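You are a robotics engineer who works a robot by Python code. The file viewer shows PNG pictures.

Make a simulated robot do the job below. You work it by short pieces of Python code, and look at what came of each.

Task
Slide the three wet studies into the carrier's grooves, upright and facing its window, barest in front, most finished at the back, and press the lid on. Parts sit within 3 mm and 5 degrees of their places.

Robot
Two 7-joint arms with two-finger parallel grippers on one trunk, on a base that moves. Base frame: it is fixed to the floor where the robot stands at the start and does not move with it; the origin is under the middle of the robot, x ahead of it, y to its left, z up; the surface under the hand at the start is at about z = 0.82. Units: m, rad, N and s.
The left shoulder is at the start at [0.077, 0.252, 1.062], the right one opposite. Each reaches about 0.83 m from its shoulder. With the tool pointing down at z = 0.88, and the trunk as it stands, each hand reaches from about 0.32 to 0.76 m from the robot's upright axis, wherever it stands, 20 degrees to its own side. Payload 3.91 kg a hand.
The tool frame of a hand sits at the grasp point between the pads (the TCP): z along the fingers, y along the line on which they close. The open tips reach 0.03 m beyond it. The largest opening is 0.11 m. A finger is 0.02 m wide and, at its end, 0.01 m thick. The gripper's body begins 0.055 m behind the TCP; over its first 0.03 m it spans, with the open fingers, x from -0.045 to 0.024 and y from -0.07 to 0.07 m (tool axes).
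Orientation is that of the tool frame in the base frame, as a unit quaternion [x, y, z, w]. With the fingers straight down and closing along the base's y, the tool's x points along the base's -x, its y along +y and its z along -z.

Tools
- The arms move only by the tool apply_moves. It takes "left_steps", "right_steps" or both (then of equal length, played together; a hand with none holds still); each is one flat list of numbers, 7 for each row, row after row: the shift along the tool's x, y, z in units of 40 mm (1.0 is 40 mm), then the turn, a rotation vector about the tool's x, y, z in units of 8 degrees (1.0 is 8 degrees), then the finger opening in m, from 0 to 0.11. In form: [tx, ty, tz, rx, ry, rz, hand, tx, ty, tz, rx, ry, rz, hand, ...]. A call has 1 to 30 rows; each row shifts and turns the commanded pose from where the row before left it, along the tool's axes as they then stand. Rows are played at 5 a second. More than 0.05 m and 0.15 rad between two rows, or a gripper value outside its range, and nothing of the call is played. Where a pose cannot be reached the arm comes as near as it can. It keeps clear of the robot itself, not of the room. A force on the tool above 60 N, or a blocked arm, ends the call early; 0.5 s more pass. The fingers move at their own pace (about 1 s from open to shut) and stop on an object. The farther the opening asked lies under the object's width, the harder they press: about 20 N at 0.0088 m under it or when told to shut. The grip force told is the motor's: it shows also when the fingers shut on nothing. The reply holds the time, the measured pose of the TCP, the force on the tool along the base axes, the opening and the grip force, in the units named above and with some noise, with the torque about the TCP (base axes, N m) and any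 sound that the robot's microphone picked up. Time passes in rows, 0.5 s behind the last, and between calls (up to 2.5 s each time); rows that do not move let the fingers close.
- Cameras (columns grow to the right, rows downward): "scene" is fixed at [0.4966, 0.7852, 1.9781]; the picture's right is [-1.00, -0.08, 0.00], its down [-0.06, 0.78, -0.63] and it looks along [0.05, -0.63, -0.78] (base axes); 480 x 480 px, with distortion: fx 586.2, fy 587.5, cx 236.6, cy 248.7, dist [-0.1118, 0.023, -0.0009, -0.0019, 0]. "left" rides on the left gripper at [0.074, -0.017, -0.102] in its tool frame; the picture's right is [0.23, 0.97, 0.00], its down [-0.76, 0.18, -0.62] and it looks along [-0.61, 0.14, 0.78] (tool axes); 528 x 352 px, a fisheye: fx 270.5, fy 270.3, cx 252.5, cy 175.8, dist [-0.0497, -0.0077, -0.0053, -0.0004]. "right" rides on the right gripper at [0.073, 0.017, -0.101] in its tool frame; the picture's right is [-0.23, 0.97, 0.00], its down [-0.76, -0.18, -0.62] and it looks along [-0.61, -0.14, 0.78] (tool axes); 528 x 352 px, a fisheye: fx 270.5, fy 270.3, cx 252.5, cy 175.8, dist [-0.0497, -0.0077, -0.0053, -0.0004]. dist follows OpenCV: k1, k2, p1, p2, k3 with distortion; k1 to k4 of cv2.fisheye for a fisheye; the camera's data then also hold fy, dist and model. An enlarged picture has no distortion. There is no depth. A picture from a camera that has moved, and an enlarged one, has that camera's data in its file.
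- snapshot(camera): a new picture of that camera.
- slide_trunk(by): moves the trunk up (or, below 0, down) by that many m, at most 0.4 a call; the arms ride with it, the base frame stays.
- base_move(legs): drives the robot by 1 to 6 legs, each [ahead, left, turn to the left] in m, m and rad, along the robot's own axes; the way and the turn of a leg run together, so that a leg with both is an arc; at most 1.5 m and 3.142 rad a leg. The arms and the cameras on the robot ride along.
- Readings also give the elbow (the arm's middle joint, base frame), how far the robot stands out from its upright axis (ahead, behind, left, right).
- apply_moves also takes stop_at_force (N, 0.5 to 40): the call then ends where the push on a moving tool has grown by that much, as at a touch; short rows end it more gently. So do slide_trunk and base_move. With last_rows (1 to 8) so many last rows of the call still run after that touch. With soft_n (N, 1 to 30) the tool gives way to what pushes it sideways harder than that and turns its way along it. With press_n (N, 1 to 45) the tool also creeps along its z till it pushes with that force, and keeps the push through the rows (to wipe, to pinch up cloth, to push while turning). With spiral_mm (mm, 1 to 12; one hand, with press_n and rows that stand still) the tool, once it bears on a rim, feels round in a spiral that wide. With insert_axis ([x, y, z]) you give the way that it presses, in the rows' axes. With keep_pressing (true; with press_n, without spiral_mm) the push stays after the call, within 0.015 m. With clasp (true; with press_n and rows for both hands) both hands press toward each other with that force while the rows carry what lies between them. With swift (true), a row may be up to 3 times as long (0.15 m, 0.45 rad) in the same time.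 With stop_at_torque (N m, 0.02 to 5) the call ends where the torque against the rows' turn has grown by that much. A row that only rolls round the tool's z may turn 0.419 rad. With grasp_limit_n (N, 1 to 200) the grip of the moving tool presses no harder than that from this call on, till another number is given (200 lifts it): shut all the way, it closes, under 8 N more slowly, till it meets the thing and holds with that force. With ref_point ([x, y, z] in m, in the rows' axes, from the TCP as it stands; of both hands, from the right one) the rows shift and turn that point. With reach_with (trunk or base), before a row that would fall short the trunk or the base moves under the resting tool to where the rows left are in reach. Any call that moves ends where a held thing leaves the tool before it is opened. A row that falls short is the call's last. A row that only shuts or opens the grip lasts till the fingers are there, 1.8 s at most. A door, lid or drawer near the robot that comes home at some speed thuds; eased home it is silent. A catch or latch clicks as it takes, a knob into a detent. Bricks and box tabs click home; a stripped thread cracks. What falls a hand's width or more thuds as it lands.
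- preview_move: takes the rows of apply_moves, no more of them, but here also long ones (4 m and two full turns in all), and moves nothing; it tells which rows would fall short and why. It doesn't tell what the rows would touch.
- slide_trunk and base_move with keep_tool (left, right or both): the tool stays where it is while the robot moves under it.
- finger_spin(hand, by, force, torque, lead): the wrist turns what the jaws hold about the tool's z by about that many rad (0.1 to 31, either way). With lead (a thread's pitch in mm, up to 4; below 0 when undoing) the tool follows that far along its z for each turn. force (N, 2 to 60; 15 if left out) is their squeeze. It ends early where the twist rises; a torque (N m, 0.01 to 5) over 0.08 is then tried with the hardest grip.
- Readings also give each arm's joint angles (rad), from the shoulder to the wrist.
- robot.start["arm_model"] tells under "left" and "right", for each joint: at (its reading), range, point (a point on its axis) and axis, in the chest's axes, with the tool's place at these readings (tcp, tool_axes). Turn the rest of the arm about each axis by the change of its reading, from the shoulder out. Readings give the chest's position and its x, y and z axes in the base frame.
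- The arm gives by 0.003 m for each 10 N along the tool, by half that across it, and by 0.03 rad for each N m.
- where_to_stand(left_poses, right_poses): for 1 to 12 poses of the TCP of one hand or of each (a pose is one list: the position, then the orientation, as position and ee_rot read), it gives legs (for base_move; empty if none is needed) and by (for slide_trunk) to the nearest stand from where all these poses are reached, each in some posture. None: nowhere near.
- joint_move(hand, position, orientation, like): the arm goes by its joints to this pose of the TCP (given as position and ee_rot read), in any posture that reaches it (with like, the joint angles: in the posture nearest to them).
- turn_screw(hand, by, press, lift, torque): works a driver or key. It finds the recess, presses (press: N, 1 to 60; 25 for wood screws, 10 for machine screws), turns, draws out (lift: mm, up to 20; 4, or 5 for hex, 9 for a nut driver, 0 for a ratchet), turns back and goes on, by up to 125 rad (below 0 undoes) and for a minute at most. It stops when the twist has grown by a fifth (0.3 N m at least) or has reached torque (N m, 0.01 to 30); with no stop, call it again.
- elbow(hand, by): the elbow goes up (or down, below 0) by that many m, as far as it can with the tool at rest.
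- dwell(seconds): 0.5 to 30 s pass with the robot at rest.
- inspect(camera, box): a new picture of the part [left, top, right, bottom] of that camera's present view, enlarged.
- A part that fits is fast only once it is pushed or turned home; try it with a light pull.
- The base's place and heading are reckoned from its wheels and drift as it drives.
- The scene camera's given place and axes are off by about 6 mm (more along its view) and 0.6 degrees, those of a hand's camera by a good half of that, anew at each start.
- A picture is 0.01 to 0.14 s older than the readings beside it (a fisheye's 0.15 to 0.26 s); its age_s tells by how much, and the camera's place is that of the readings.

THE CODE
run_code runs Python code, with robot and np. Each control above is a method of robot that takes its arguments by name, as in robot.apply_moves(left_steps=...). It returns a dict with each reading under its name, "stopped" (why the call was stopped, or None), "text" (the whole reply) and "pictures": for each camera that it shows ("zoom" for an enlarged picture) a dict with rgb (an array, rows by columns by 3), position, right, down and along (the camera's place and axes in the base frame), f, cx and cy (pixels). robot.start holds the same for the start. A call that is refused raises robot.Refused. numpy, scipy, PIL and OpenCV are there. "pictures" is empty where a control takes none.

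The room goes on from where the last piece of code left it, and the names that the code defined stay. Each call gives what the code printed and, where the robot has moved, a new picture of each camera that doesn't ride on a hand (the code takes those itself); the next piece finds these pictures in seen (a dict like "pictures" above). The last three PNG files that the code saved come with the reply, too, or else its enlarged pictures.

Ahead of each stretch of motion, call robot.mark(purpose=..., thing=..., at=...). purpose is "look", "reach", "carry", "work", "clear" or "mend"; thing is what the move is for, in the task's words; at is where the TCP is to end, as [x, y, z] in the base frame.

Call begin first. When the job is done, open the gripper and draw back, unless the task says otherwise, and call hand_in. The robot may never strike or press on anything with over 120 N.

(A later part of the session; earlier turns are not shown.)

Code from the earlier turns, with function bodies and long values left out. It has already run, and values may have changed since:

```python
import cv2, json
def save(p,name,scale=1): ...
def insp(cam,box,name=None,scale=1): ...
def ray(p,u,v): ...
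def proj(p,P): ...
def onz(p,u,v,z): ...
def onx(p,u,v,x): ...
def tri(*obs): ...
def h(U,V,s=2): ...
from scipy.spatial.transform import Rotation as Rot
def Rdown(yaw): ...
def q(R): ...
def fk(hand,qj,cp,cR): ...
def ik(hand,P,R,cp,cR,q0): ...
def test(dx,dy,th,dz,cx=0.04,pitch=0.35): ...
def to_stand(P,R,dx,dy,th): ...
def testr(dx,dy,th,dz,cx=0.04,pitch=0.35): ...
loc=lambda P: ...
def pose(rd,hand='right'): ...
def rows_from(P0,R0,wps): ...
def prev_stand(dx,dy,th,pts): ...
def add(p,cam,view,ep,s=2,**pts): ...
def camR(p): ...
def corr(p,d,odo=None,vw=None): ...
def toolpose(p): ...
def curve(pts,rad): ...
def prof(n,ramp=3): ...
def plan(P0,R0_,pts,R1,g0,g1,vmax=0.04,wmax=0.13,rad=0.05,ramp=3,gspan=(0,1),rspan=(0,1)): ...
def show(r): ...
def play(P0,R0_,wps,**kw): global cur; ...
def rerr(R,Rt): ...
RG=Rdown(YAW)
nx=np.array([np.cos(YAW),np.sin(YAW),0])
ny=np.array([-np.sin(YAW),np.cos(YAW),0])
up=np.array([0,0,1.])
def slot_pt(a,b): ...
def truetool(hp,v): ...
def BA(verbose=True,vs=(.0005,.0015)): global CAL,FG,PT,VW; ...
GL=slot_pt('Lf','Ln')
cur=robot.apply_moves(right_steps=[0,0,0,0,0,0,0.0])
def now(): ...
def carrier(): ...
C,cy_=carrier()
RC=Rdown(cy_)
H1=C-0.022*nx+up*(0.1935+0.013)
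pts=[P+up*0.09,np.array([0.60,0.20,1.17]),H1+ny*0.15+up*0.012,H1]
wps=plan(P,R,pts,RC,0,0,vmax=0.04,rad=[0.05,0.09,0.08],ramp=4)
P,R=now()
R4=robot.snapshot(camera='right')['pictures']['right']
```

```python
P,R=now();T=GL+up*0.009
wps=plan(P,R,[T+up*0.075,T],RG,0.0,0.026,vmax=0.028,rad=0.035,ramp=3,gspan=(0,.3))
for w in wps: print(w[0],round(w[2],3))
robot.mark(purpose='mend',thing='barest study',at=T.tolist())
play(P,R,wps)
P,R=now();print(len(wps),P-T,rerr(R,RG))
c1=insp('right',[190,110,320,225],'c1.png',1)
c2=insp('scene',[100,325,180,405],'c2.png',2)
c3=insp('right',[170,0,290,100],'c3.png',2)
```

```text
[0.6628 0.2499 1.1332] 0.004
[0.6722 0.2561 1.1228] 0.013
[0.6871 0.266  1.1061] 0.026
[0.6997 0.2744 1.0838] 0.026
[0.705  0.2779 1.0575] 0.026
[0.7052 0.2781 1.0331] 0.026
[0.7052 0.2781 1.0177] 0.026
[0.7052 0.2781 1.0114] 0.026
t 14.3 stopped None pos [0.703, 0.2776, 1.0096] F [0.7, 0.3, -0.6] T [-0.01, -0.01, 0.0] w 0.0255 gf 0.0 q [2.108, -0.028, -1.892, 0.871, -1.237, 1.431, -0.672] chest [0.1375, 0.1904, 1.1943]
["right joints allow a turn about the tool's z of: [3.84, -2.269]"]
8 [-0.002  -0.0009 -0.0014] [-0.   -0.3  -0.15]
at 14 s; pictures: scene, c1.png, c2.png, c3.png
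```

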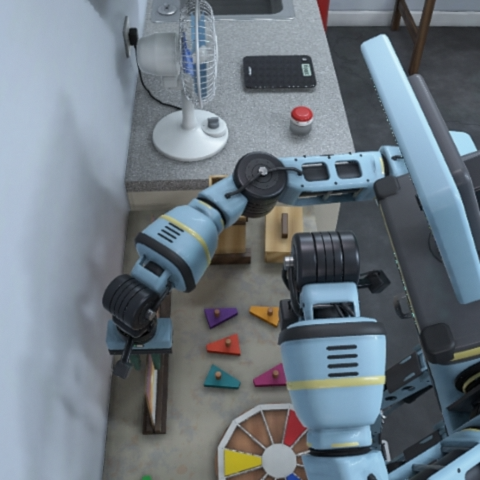

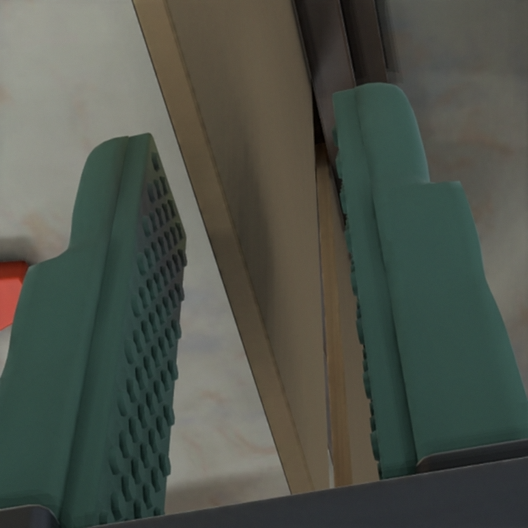

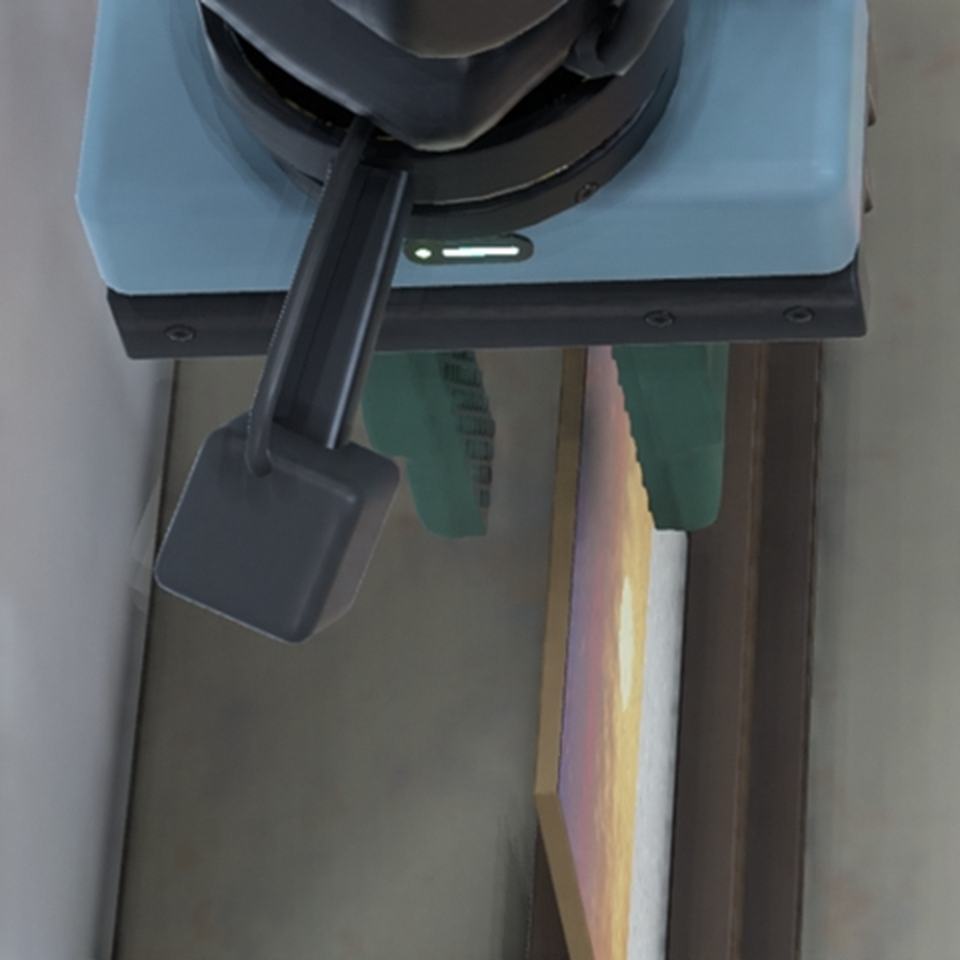

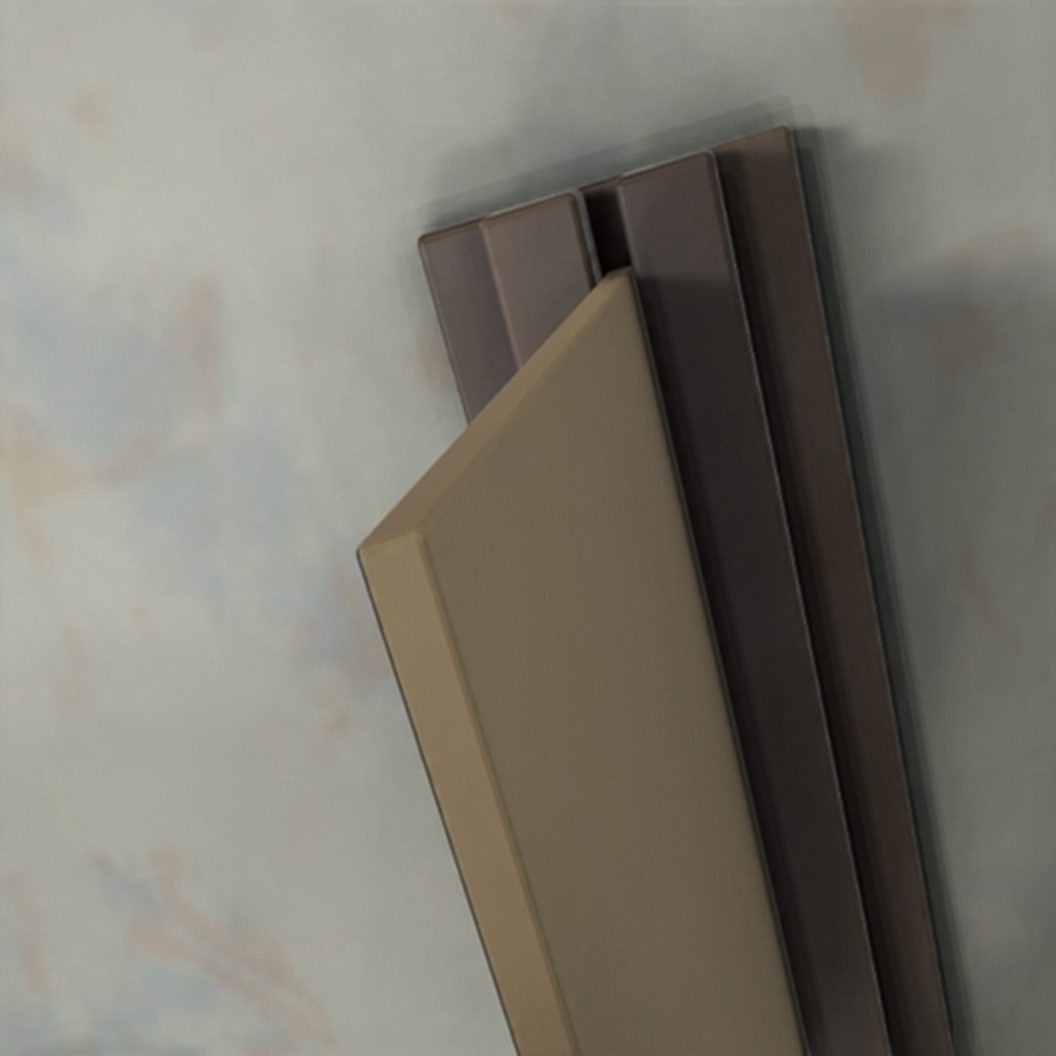

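```python
T2=P+nx*0.0014+ny*0.0006+up*0.0008
play(P,R,[(T2,RG,0.0),(T2,RG,0.0),(T2,RG,0.0)])
P,R=now();print(P-T,rerr(R,RG));PgL=P.copy()
d1=insp('right',[190,110,320,225],'c1.png',2)
d2=insp('scene',[100,325,180,405],'c2.png',1)
d3=insp('right',[170,0,290,100],'c3.png',1)
```

```text
t 15.0 stopped None pos [0.7057, 0.2786, 1.0093] F [0.7, 0.1, -0.7] T [-0.04, -0.1, 0.04] w 0.0037 gf 19.5 q [2.105, -0.038, -1.888, 0.843, -1.232, 1.443, -0.688] chest [0.1376, 0.1903, 1.1943]
["right joints allow a turn about the tool's z of: [3.84, -2.269]"]
[-0.0004 -0.0003 -0.0013] [-0.08  0.08 -0.16]
at 15 s; pictures: scene, c1.png, c2.png, c3.png
```

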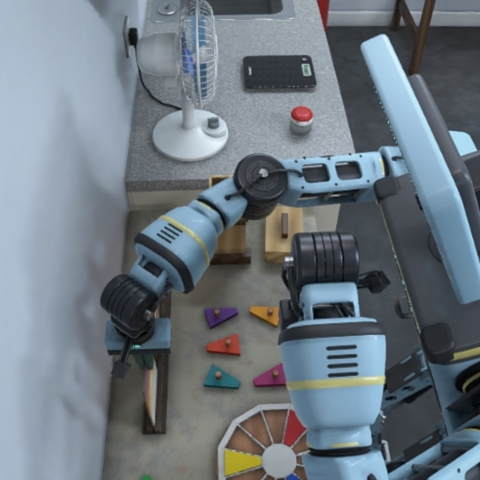

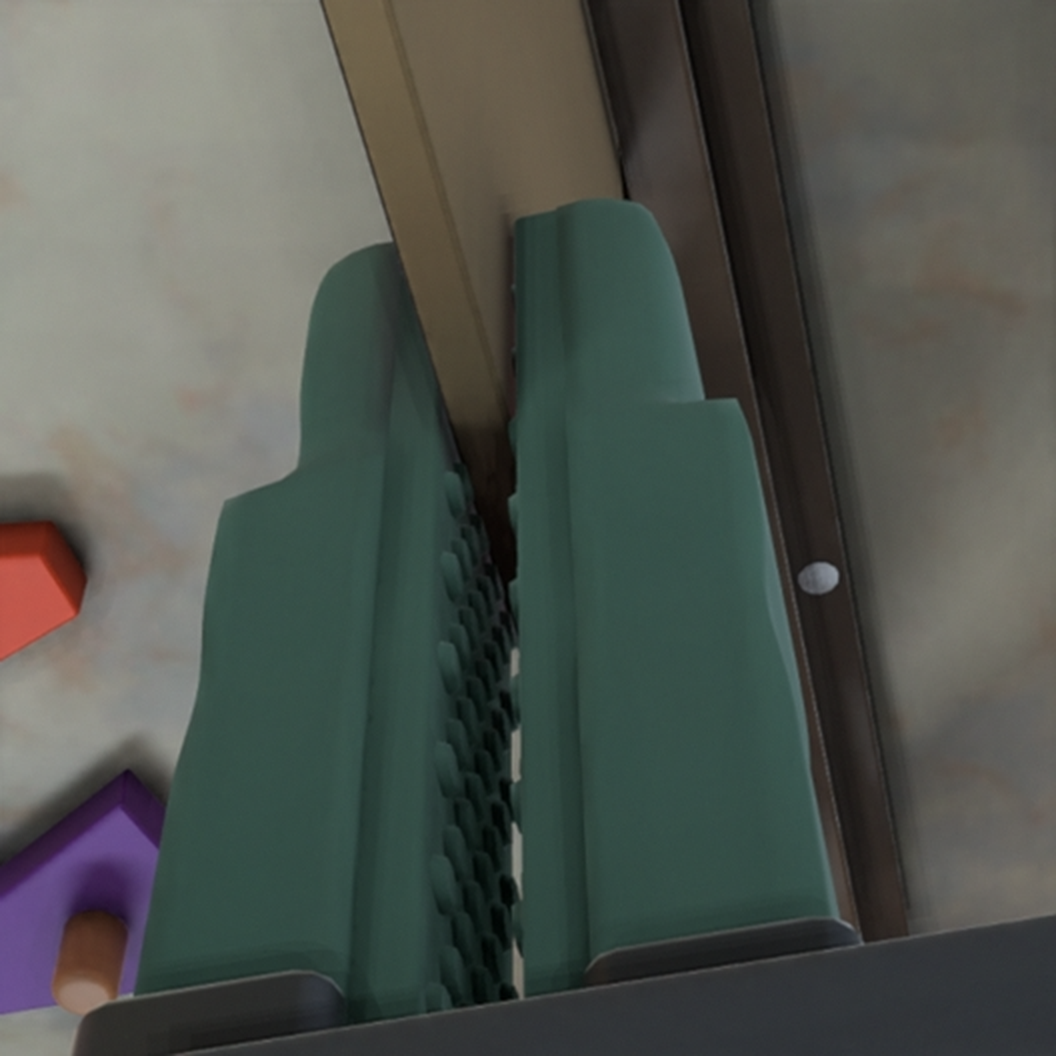

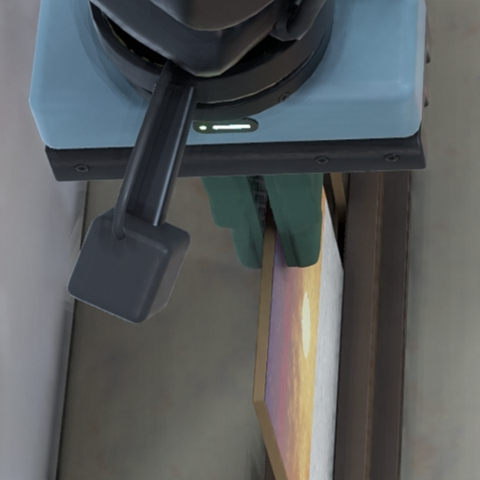

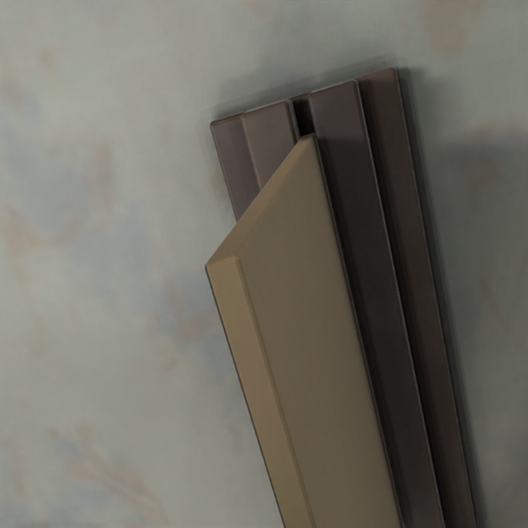

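```python
robot.mark(purpose='carry',thing='barest study',at=(H1-up*0.172).tolist())
wps=[(P+up*z,R,0.0) for z in (0.003,0.008,0.013,0.018,0.023,0.028)]
play(P,R,wps,stop_at_force=6)
P,R=now();print(P-PgL,rerr(R,RG))
d1=insp('right',[190,110,320,225],'c1.png',1)
d2=insp('scene',[100,320,220,440],'c2.png',2)
d3=insp('right',[170,0,290,100],'c3.png',2)
```

```text
t 16.6 stopped None pos [0.7069, 0.2787, 1.0383] F [0.7, -0.6, -0.8] T [-0.02, 0.03, 0.01] w 0.0032 gf 19.8 q [2.14, -0.045, -1.866, 0.812, -1.215, 1.494, -0.707] chest [0.1375, 0.1904, 1.1943]
["right joints allow a turn about the tool's z of: [3.84, -2.269]"]
[0.0016 0.001  0.0278] [-0.05  0.32 -0.14]
at 17 s; pictures: scene, c1.png, c2.png, c3.png
```

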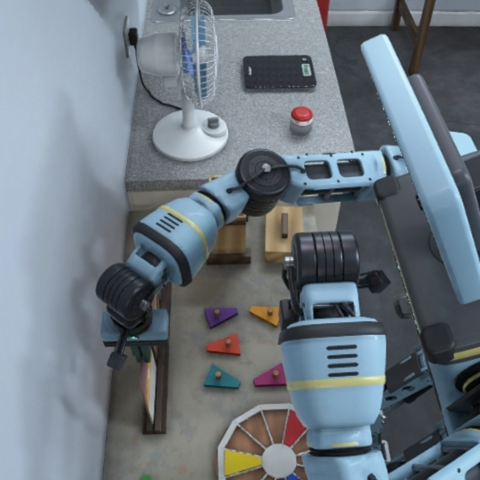

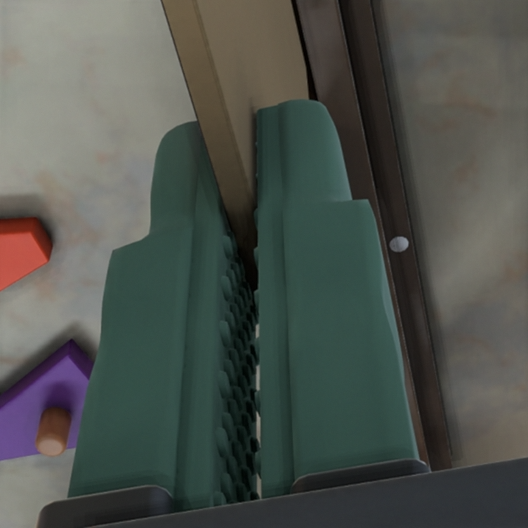

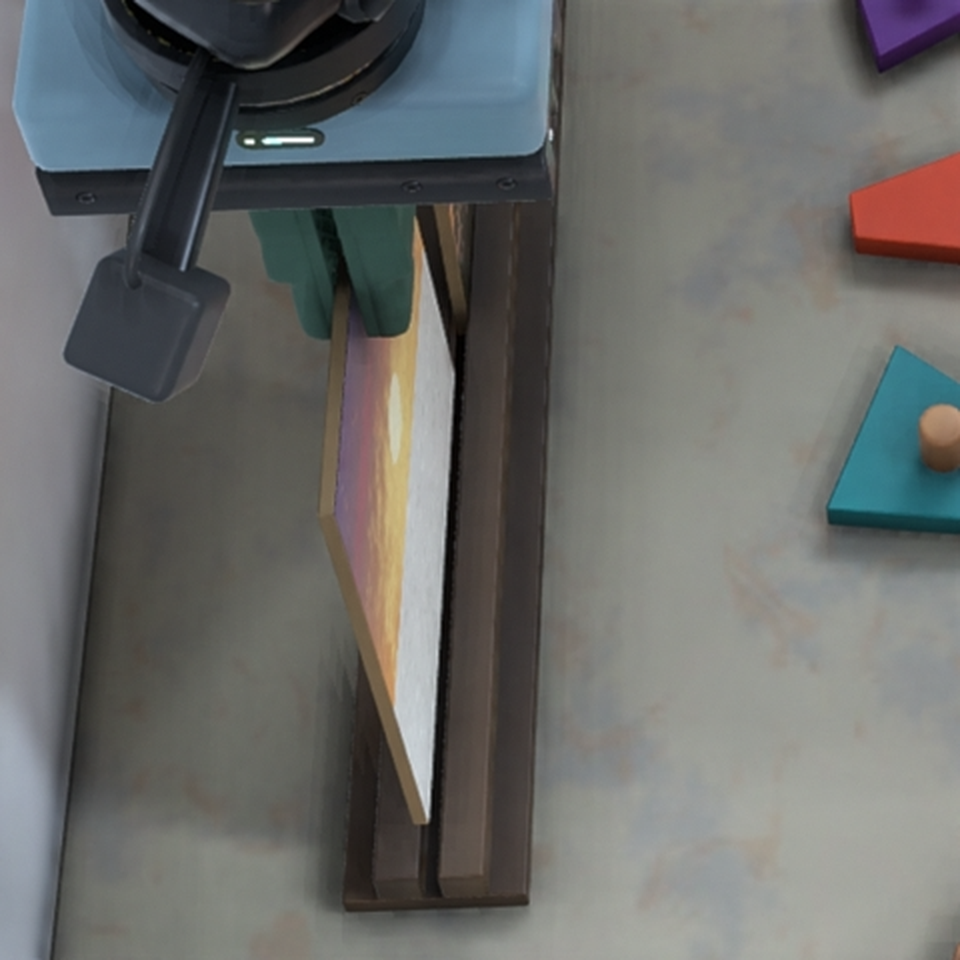

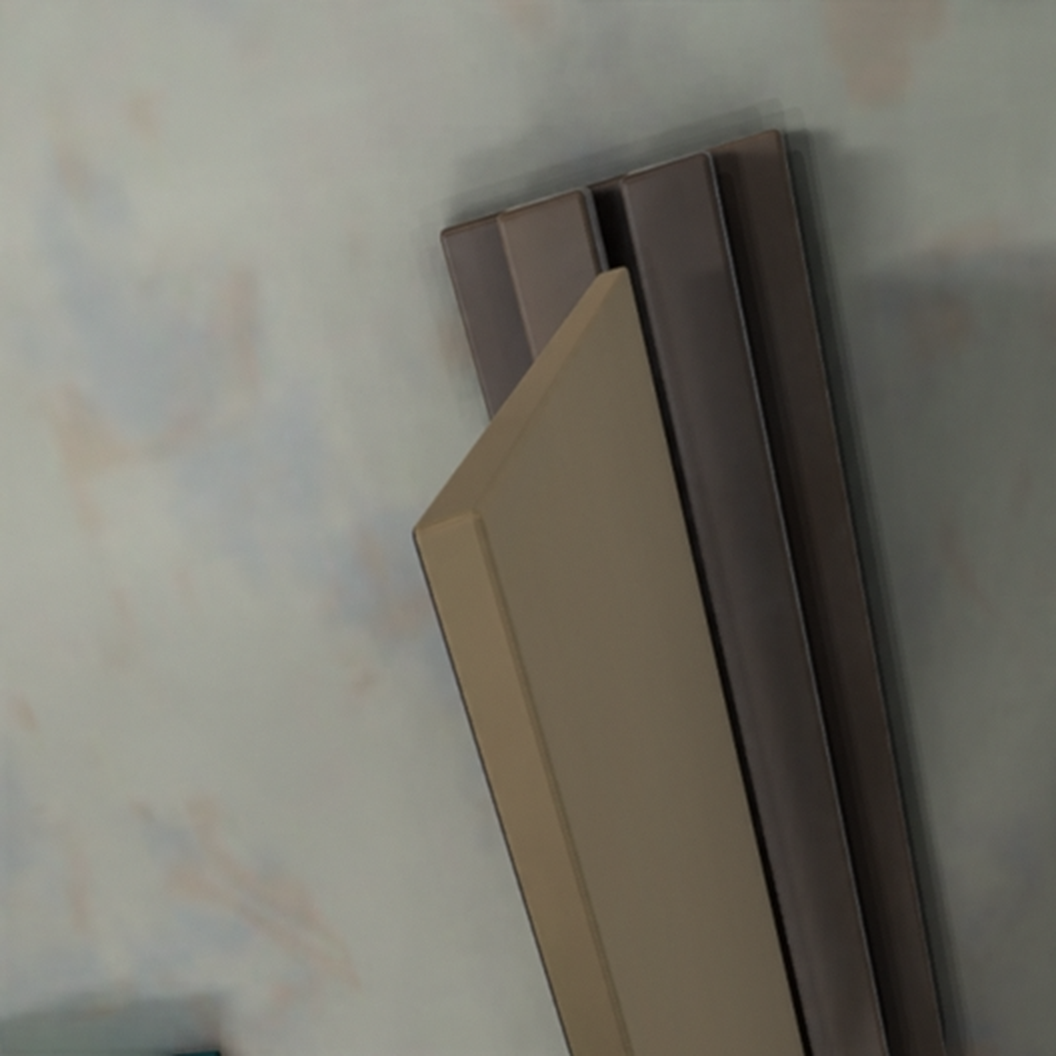

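```python
H1=C-0.022*nx+up*(0.186+0.013)
pts=[P+up*0.05,np.array([0.60,0.20,1.16]),H1+ny*0.15+up*0.014,H1]
wps=plan(P,R,pts,RC,0,0,vmax=0.032,rad=[0.045,0.09,0.08],ramp=5)
print(len(wps),robot.preview_move(right_steps=rows_from(P,R,wps))['text'])
play(P,R,wps)
P,R=now();print(P-H1,rerr(R,RC))
R4=robot.snapshot(camera='right')['pictures']['right'];save(R4,'r.png',2)
e1=insp('right',[170,0,290,100],'e1.png',2)
e2=insp('scene',[188,155,268,235],'e2.png',2)
```

```text
23 every row is in reach
t 21.6 stopped None pos [0.5701, -0.1855, 1.1744] F [0.1, -0.2, -0.9] T [-0.02, 0.02, 0.03] w 0.0032 gf 19.8 q [2.623, 1.316, -1.824, 1.847, -1.286, 1.916, -0.962] chest [0.1359, 0.1908, 1.1962]
["right joints allow a turn about the tool's z of: [4.014, -1.92]"]
[ 0.0013 -0.0049 -0.0008] [ 0.15  0.1  -0.07]
at 22 s; pictures: scene, r.png, e1.png, e2.png
```

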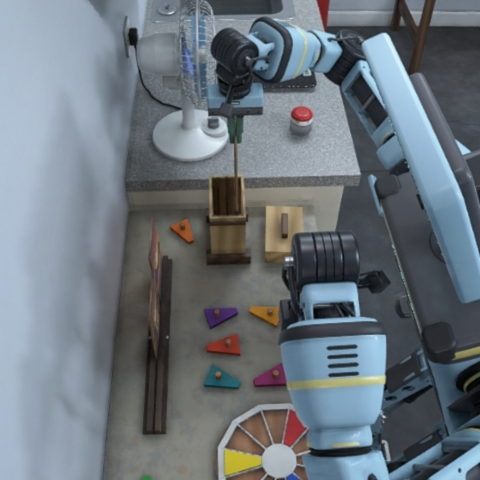

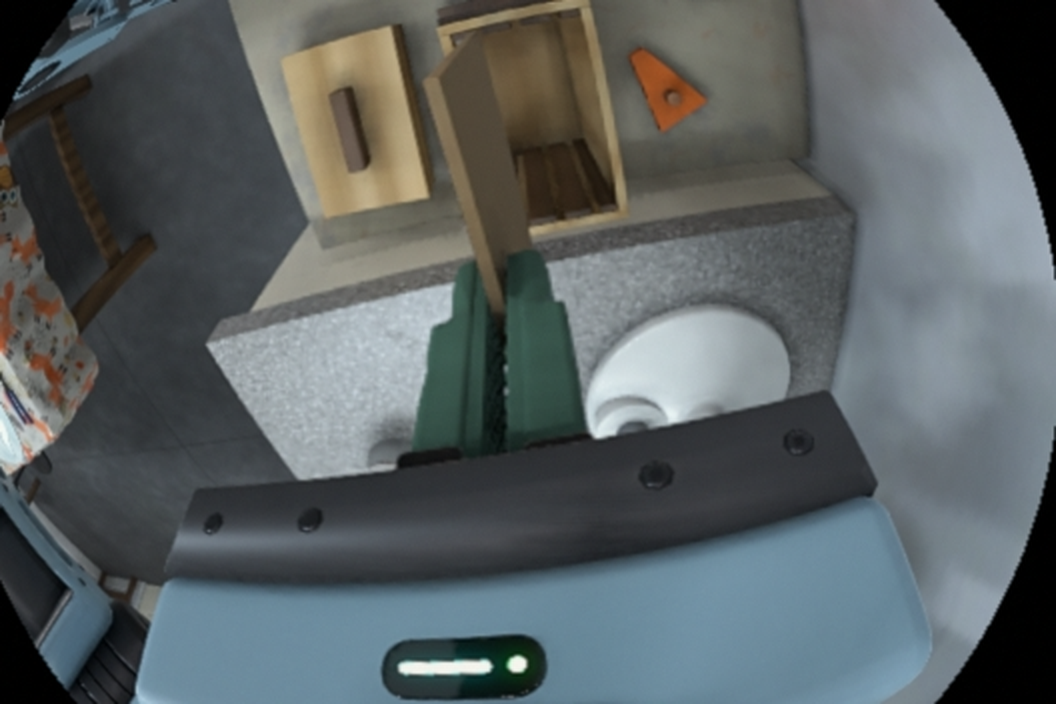

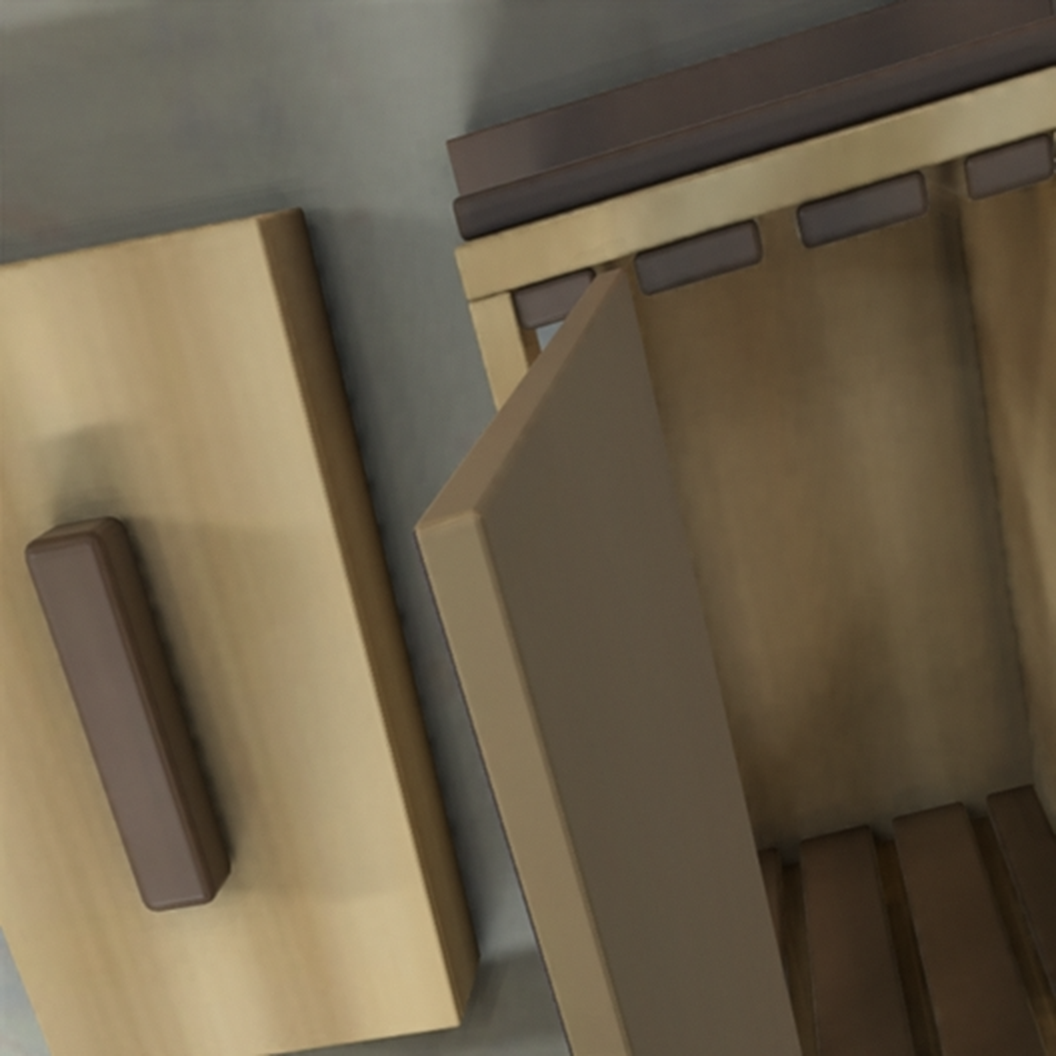

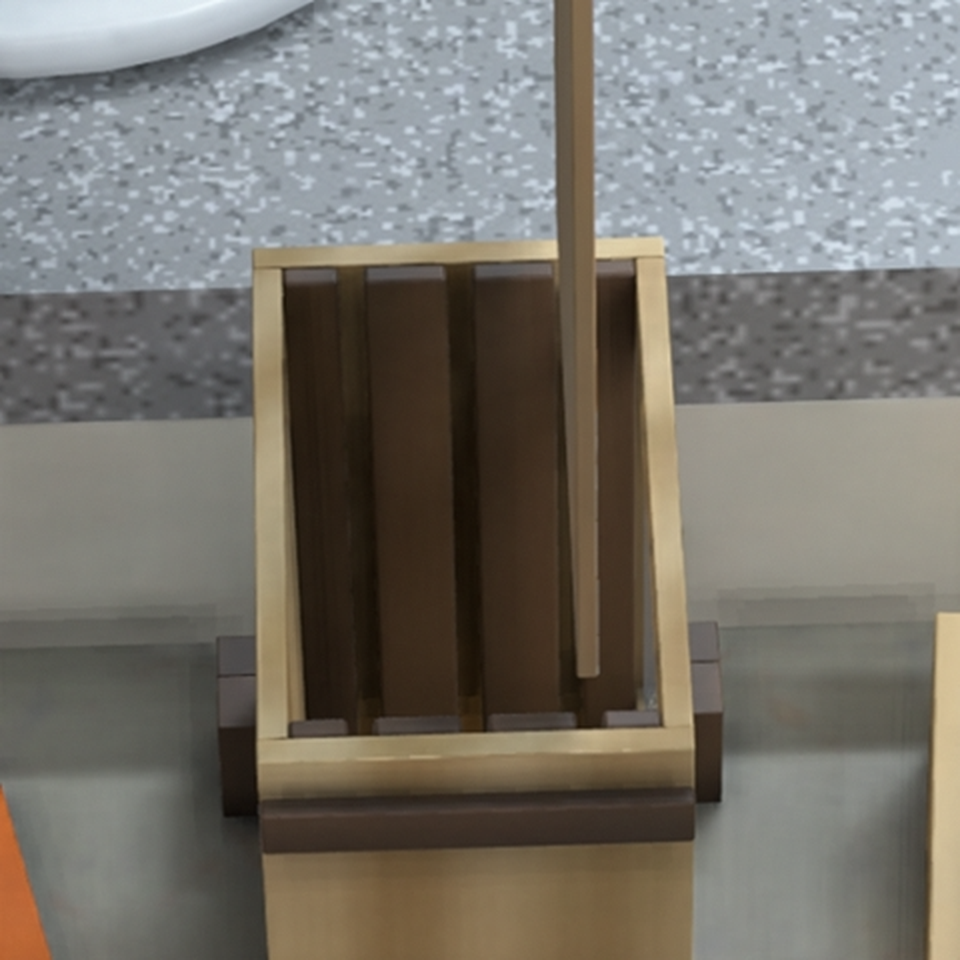

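```python
e3=insp('right',[212,0,302,50],'e3.png',2)
e4=insp('right',[240,70,320,130],'e4.png',2)
e5=insp('scene',[196,90,276,170],'e5.png',2)
print(e3['f'],e4['f'])
```

```text
1293.2 1641.4
at 22 s; pictures: e3.png, e4.png, e5.png
```

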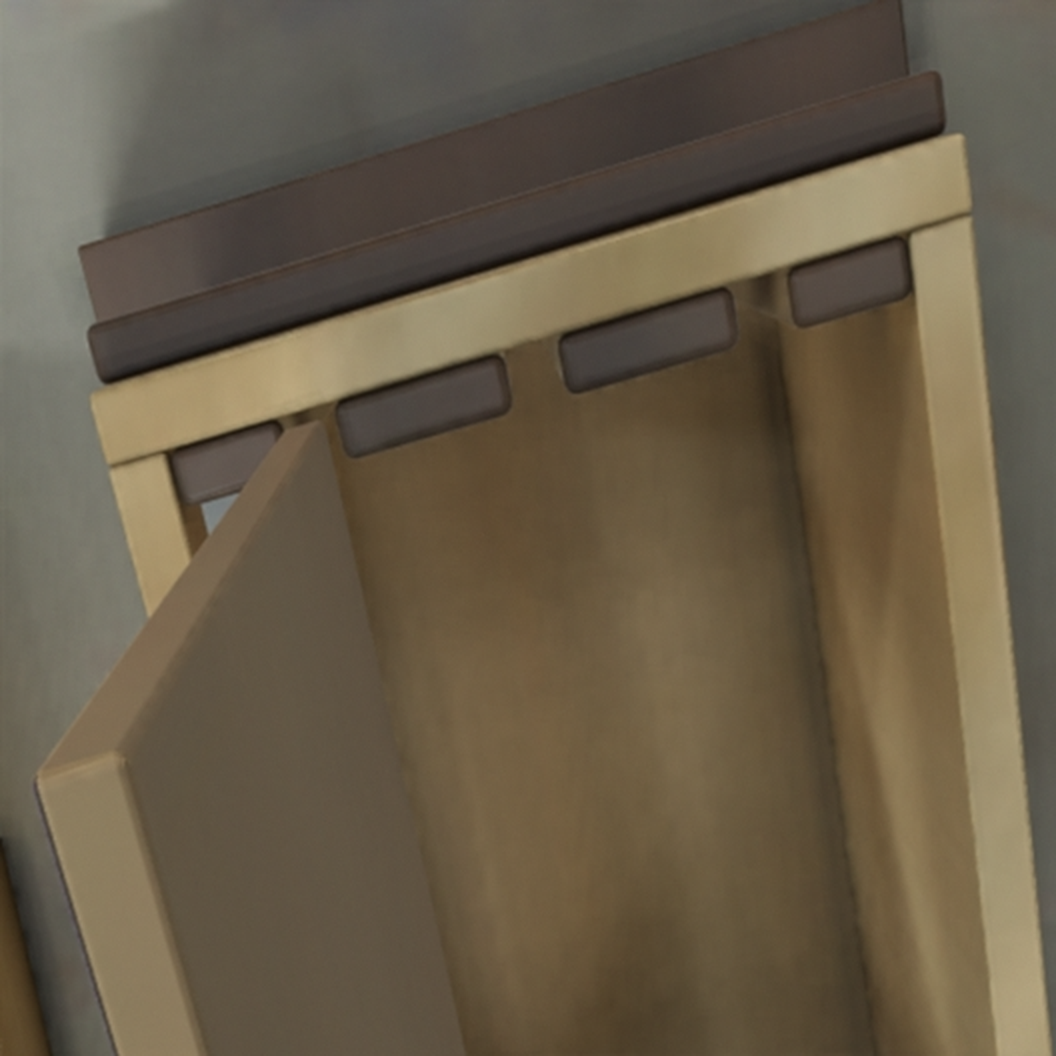

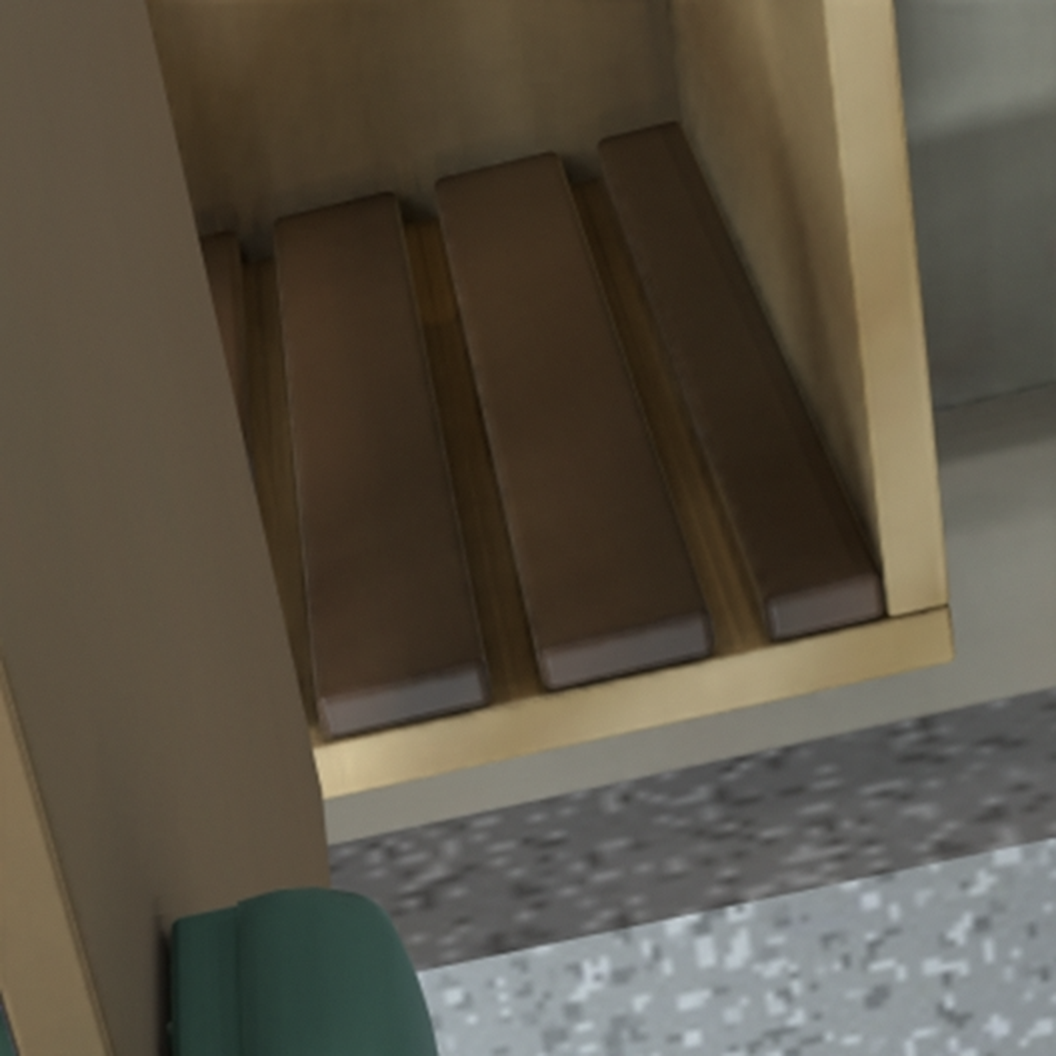

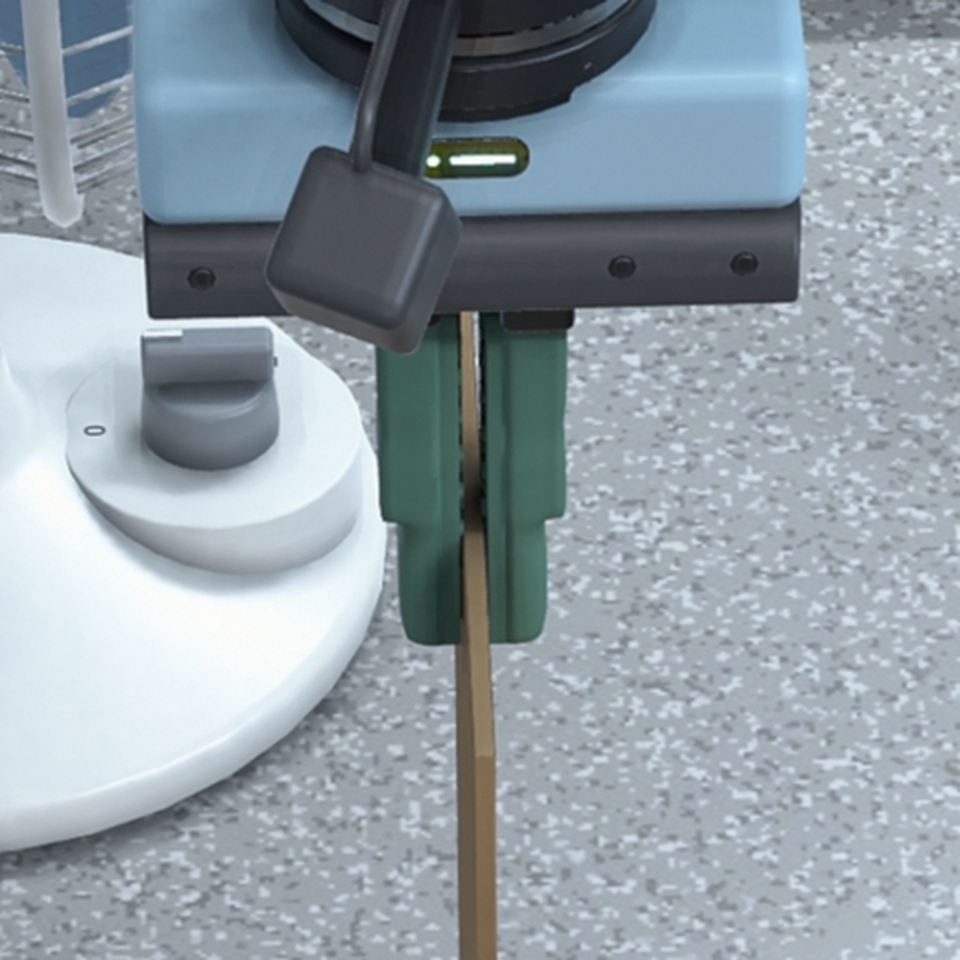

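```python
add(e3,'right','R4',1,fL=(91,394),bL=(963,134),ifL=(164,452),ibL=(910,230))
add(e4,'right','R4',1,bR=(953,658),ibR=(888,616))
add(e1,'right','R4',1,l11=(258,217),l10=(459,1026))
s=BA(verbose=True)
C,cy_=carrier();RC=Rdown(cy_);cx_v=np.array([np.cos(cy_),np.sin(cy_),0]);cy_v=np.array([-np.sin(cy_),np.cos(cy_),0])
def cl(X): return (np.array([(X-C)@cx_v,(X-C)@cy_v,X[2]-C[2]])*1000).round(1)
def cw(a,b,c): return C+(cx_v*a+cy_v*b+up*c)/1000
HC=lambda p,v:corr(p,CAL['right'],None,VW[v] if isinstance(v,str) else v)
SC=lambda p:corr(p,CAL['scene'])
for n in ['bR','fR','fL','bL','ibR','ifR','ifL','ibL']: print(n,cl(PT[n]))
for n,a,b in [('bot front',(e3,285,429),(e2,599,676)),('bot back',(e3,321,420),(e2,578,677)),('top front',(e3,35,780),(e5,495,756)),('top back',(e3,122,757),(e5,474,757))]:
    X,e=tri((HC(a[0],'R4'),*h(*a[1:])),(SC(b[0]),*h(*b[1:])));print(n,cl(X),e)
zb_=X[2]-0.178
for uv in [(146,0),(230,385),(320,770),(323,795)]: print('edge',cl(onz(HC(e4,'R4'),*h(*uv),C[2]+0.011)))
for uv in [(279,422),(336,404),(503,353),(558,336),(731,287),(788,270)]: print('rib near',cl(onz(HC(e3,'R4'),*h(*uv),C[2])))
for uv in [(322,739),(489,702),(545,690),(712,652),(772,640)]: print('rib far',cl(onz(HC(e4,'R4'),*h(*uv),C[2])))
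o,d=ray(HC(e4,'R4'),*h(438,181));t=((cw(3,-59,0)-o)@cy_v)/(d@cy_v);print('floor',cl(o+d*t))
print('tcp',cl(P))
```

```text
S {'bR': 0.2, 'fR': 0.0, 'fL': 0.5, 'bL': 0.5, 'ibR': 0.6, 'ifR': 0.3, 'ifL': 0.8, 'ibL': 0.2}
S {'l00': 0.8, 'l01': 0.6, 'l11': 0.3, 'l10': 0.5}
S {'Rf': 0.2, 'Rn': 0.1, 'Mf': 0.2, 'Mn': 0.8, 'kR': 1.8}
S {'Lf': 0.3, 'Ln': 0.7, 'scr': 1.2, 'kL': 0.9}
R1 {'fR': 0.4, 'fL': 0.6, 'bL': 0.4, 'bR': 0.2, 'ifR': 0.6, 'ifL': 0.3, 'ibL': 0.6, 'ibR': 0.4, 'l10': 0.5, 'l11': 0.2}
R1 {'Lf': 0.6, 'Ln': 0.2, 'Mn': 0.3, 'kL': 0.1}
R0 {'fR': 0.4, 'ifR': 0.2}
R0 {'fL': 0.2, 'ifL': 0.3, 'bL': 0.4, 'ibL': 0.4}
R0 {'l00': 0.2, 'l01': 0.3, 'l11': 0.6, 'l10': 0.7}
R0 {'Ln': 0.6, 'Lf': 0.3}
L0 {'l00': 0.2, 'l01': 1.9, 'l11': 0.6, 'l10': 0.9, 'fR': 0.4, 'bR': 0.4}
L1 {'scr': 0.5, 'kL': 1.0, 'kR': 0.5}
R2 {'Rn': 0.5, 'Mf': 0.3, 'Mn': 0.5, 'Lf': 0.3, 'scr': 0.6, 'kL': 1.2, 'kR': 1.0}
R2 {'fR': 1.7, 'fL': 1.2, 'bL': 0.1, 'bR': 0.8, 'ifR': 0.8, 'ifL': 0.3, 'ibL': 0.1, 'ibR': 0.5}
R2 {'l00': 0.2, 'l01': 0.9, 'l11': 0.6, 'l10': 0.3}
L2 {'Ln': 1.2, 'kL': 1.0}
L2 {'Rf': 0.4, 'Rn': 0.4, 'Mf': 0.1, 'kR': 0.4}
R3 {'Ln': 0.2, 'kL': 0.4}
R3 {'Lf': 0.2, 'Mn': 0.3, 'scr': 0.6}
R4 {'fL': 0.6, 'bL': 0.4, 'ifL': 0.5, 'ibL': 0.5}
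R4 {'bR': 0.1, 'ibR': 0.5}
R4 {'l11': 0.5, 'l10': 0.1}
FT [-0.5 -0.  -0.6  0.5 -0.5 -0.1 -0.4  0.1 -0.8  0.2 -2.2  1. ]
scene [  6.9 -12.5  -7.4  -8.1  -1.2   4.1]
right [-0.1 -2.7 -6.3  6.1  1.9  3.7]
left [ 2.8 -2.8 -1.2 -5.3  1.4 -1.3]
odo [-4.2 -4.1 -2.9]
fg [-0.3  0.5  0.3]
L0 [-0.  -0.3 -0.  -0.1  0.  -0.8]
L1 [-0.1  0.2  0.2  1.6 -0.3  0.1]
L2 [-0.   0.2 -0.2 -1.3 -0.2  0.8]
R0 [ 0.4  0.1 -0.1  0.6 -0.7  0.9]
R1 [-0.3  0.   0.5  0.8  0.1 -0.4]
R2 [ 0.1  0.1  0.2 -0.3 -0.4 -1.6]
R3 [-0.1 -0.5 -0.4 -0.3  0.   1.2]
R4 [ 0.1  0.2 -0.3  0.9  0.6  0. ]
Lf Ln 126.9 6.39 [0.708  0.2786 1.0027]
Mf Mn 126.7 6.49 [0.7163 0.1261 1.0027]
Rf Rn 126.7 6.35 [ 0.7418 -0.024   1.0027]
fR fL 139.9 6.28 [ 0.548  -0.1842  0.9768]
bR bL 140.0 6.39 [ 0.6314 -0.1749  0.977 ]
ifR ifL 128.0 6.42 [ 0.5538 -0.1836  0.977 ]
ibR ibL 128.3 6.35 [ 0.6257 -0.1756  0.977 ]
l00 l01 151.2 1.67 [ 0.3995 -0.1878  0.8613]
l10 l11 151.1 1.66 [ 0.4939 -0.1853  0.8613]
kR kL 450.2 6.42 [0.6987 0.1244 0.82  ]
bR [ 41.9 -70.   -0. ]
fR [-42.  -69.9  -0.2]
fL [-41.9  69.9  -0.1]
bL [41.9 70.   0. ]
ibR [ 36.2 -64.1  -0. ]
ifR [-36.1 -64.    0.1]
ifL [-36.2  64.    0.1]
ibL [36.2 64.1  0.1]
bot front [-23.6  63.6  14.6] [0.2, 0.2]
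bot back [-19.9  63.5  14.4] [0.1, 0.1]
top front [-23.   62.7 192.9] [0.0, 0.0]
top back [-19.4  62.7 192.8] [0.1, 0.1]
edge [-19.9   8.8  11. ]
edge [-20.1 -24.   11. ]
edge [-19.8 -62.   11. ]
edge [-20.  -64.7  11. ]
rib near [-24.8  63.7   0. ]
rib near [-19.1  63.8   0. ]
rib near [-2.6 63.9  0. ]
rib near [ 2.7 64.   0. ]
rib near [19.3 63.9  0. ]
rib near [24.7 63.9  0. ]
rib far [-19.5 -64.    0. ]
rib far [ -2.8 -64.    0. ]
rib far [  2.8 -64.1   0. ]
rib far [ 19.2 -63.9   0. ]
rib far [ 25.  -64.1   0. ]
floor [   3.4  -59.  -150.8]
tcp [-20.8  -3.9 197.9]
at 22 s; pictures: none, as the robot has not moved
```

```python
def rect(pp,xr,yr,z=0.,res=0.1):
    xs=np.arange(xr[0],xr[1],res);ys=np.arange(yr[1],yr[0],-res)
    X,Y=np.meshgrid(xs,ys);W=C+(X[...,None]*cx_v+Y[...,None]*cy_v+z*up)/1000
    uv=proj(pp,W.reshape(-1,3)).reshape(*X.shape,2).astype(np.float32)
    return cv2.remap(pp['rgb'],uv[...,0],uv[...,1],cv2.INTER_CUBIC),xs,ys
def shift_to_ref(pp,ref,xr,yr):
    a,_,_=rect(ref,xr,yr);b,_,_=rect(pp,(xr[0]-4,xr[1]+4),(yr[0]-4,yr[1]+4))
    def g(im):
        im=cv2.GaussianBlur(im.astype(np.float32),(0,0),1.5);return im-cv2.GaussianBlur(im,(0,0),10)
    m=cv2.matchTemplate(g(b),g(a),cv2.TM_CCOEFF_NORMED);_,v,_,l=cv2.minMaxLoc(m)
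    return np.array([(l[0]-40)*.1,-(l[1]-40)*.1]),v
REF3=HC(e3,'R4');REF4=HC(e4,'R4')
def tocam(pp,X): return camR(pp).T@(X-pp['position'])
def fromcam(pp,x): return pp['position']+camR(pp)@x
# held study: near bottom and near top mid-thickness points, far bottom, in the camera's frame
HB=tocam(REF3,cw(-21.75,63.55,14.5));HT=tocam(REF3,cw(-21.2,62.7,192.85));HF=tocam(REF3,cw(-21.55,-63.3,13.9))
def look(xr=(-8,44),save_=True):
    global n3,n4,n2,VNOW
    n3=insp('right',[212,0,302,50],'e3.png' if save_ else None,2);n4=insp('right',[240,70,320,130]);n2=insp('scene',[188,155,268,235],'e2.png' if save_ else None,2)
    p3=HC(n3,np.zeros(6));p4=HC(n4,np.zeros(6))
    s3,v3=shift_to_ref(p3,REF3,xr,(58,71));s4,v4=shift_to_ref(p4,REF4,(max(xr[0],0),44),(-71,-58))
    print('shift near',s3,round(v3,2),'far',s4,round(v4,2))
    b=cl(fromcam(p3,HB))-[*s3,0];t=cl(fromcam(p3,HT))-[*s3,0];f=cl(fromcam(p3,HF))-[s4[0],s3[1],0]
    print('near bottom',b,'near top',t,'far bottom',f);return b,t,f
def corrected(P,R,b,t,f,gx,dz,gy=63.45):
    # turn about the bottom edge's middle so the study is upright and square, shift onto the groove
    mid=cw(*((b+f)/2));v=(t-b)/np.linalg.norm(t-b)
    w=cx_v*(v[1])+cy_v*(-v[0])+up*((b[0]-f[0])/127.)
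    Q=Rot.from_rotvec(w).as_matrix()
    tgt=mid+cx_v*(gx-(b[0]+f[0])/2)/1000+cy_v*(gy-b[1])/1000+up*dz
    return tgt+Q@(P-mid),Q@R
b,t,f=look(save_=False)
P,R=now()
b,t,f=np.array([-21.75,63.55,14.5]),np.array([-21.2,62.7,192.85]),np.array([-21.55,-63.3,13.9])
P1,R1=corrected(P,R,b,t,f,-22,-0.011);print(cl(P),cl(P1),rerr(R1,R))
wps=plan(P,R,[P1],R1,0,0,vmax=0.005,ramp=1.5)
play(P,R,wps)
b,t,f=look();P,R=now();print(cl(P))
```

```text
shift near [ 0.1 -0.5] 0.99 far [ 0.1 -0.7] 0.99
near bottom [-21.8  63.5  14.8] near top [-21.4  62.9 193.1] far bottom [-21.6 -63.3  14.3]
[-20.8  -3.9 197.9] [-21.7  -3.2 186.9] [-0.25 -0.21 -0.09]
t 22.8 stopped None pos [0.5656, -0.1836, 1.1645] F [0.1, -0.8, 0.4] T [-0.04, -0.02, 0.05] w 0.0032 gf 19.7 q [2.608, 1.339, -1.826, 1.881, -1.302, 1.892, -0.953] chest [0.1359, 0.1908, 1.1962]
["right joints allow a turn about the tool's z of: [3.84, -1.92]"]
shift near [-0.2  1.9] 0.98 far [-0.1  1.8] 0.98
near bottom [-22.7  63.5   3.8] near top [-23.6  63.1 182.1] far bottom [-22.6 -63.3   3.5]
[-24.2  -1.4 187.4]
at 23 s; pictures: scene, e3.png, e2.png
```

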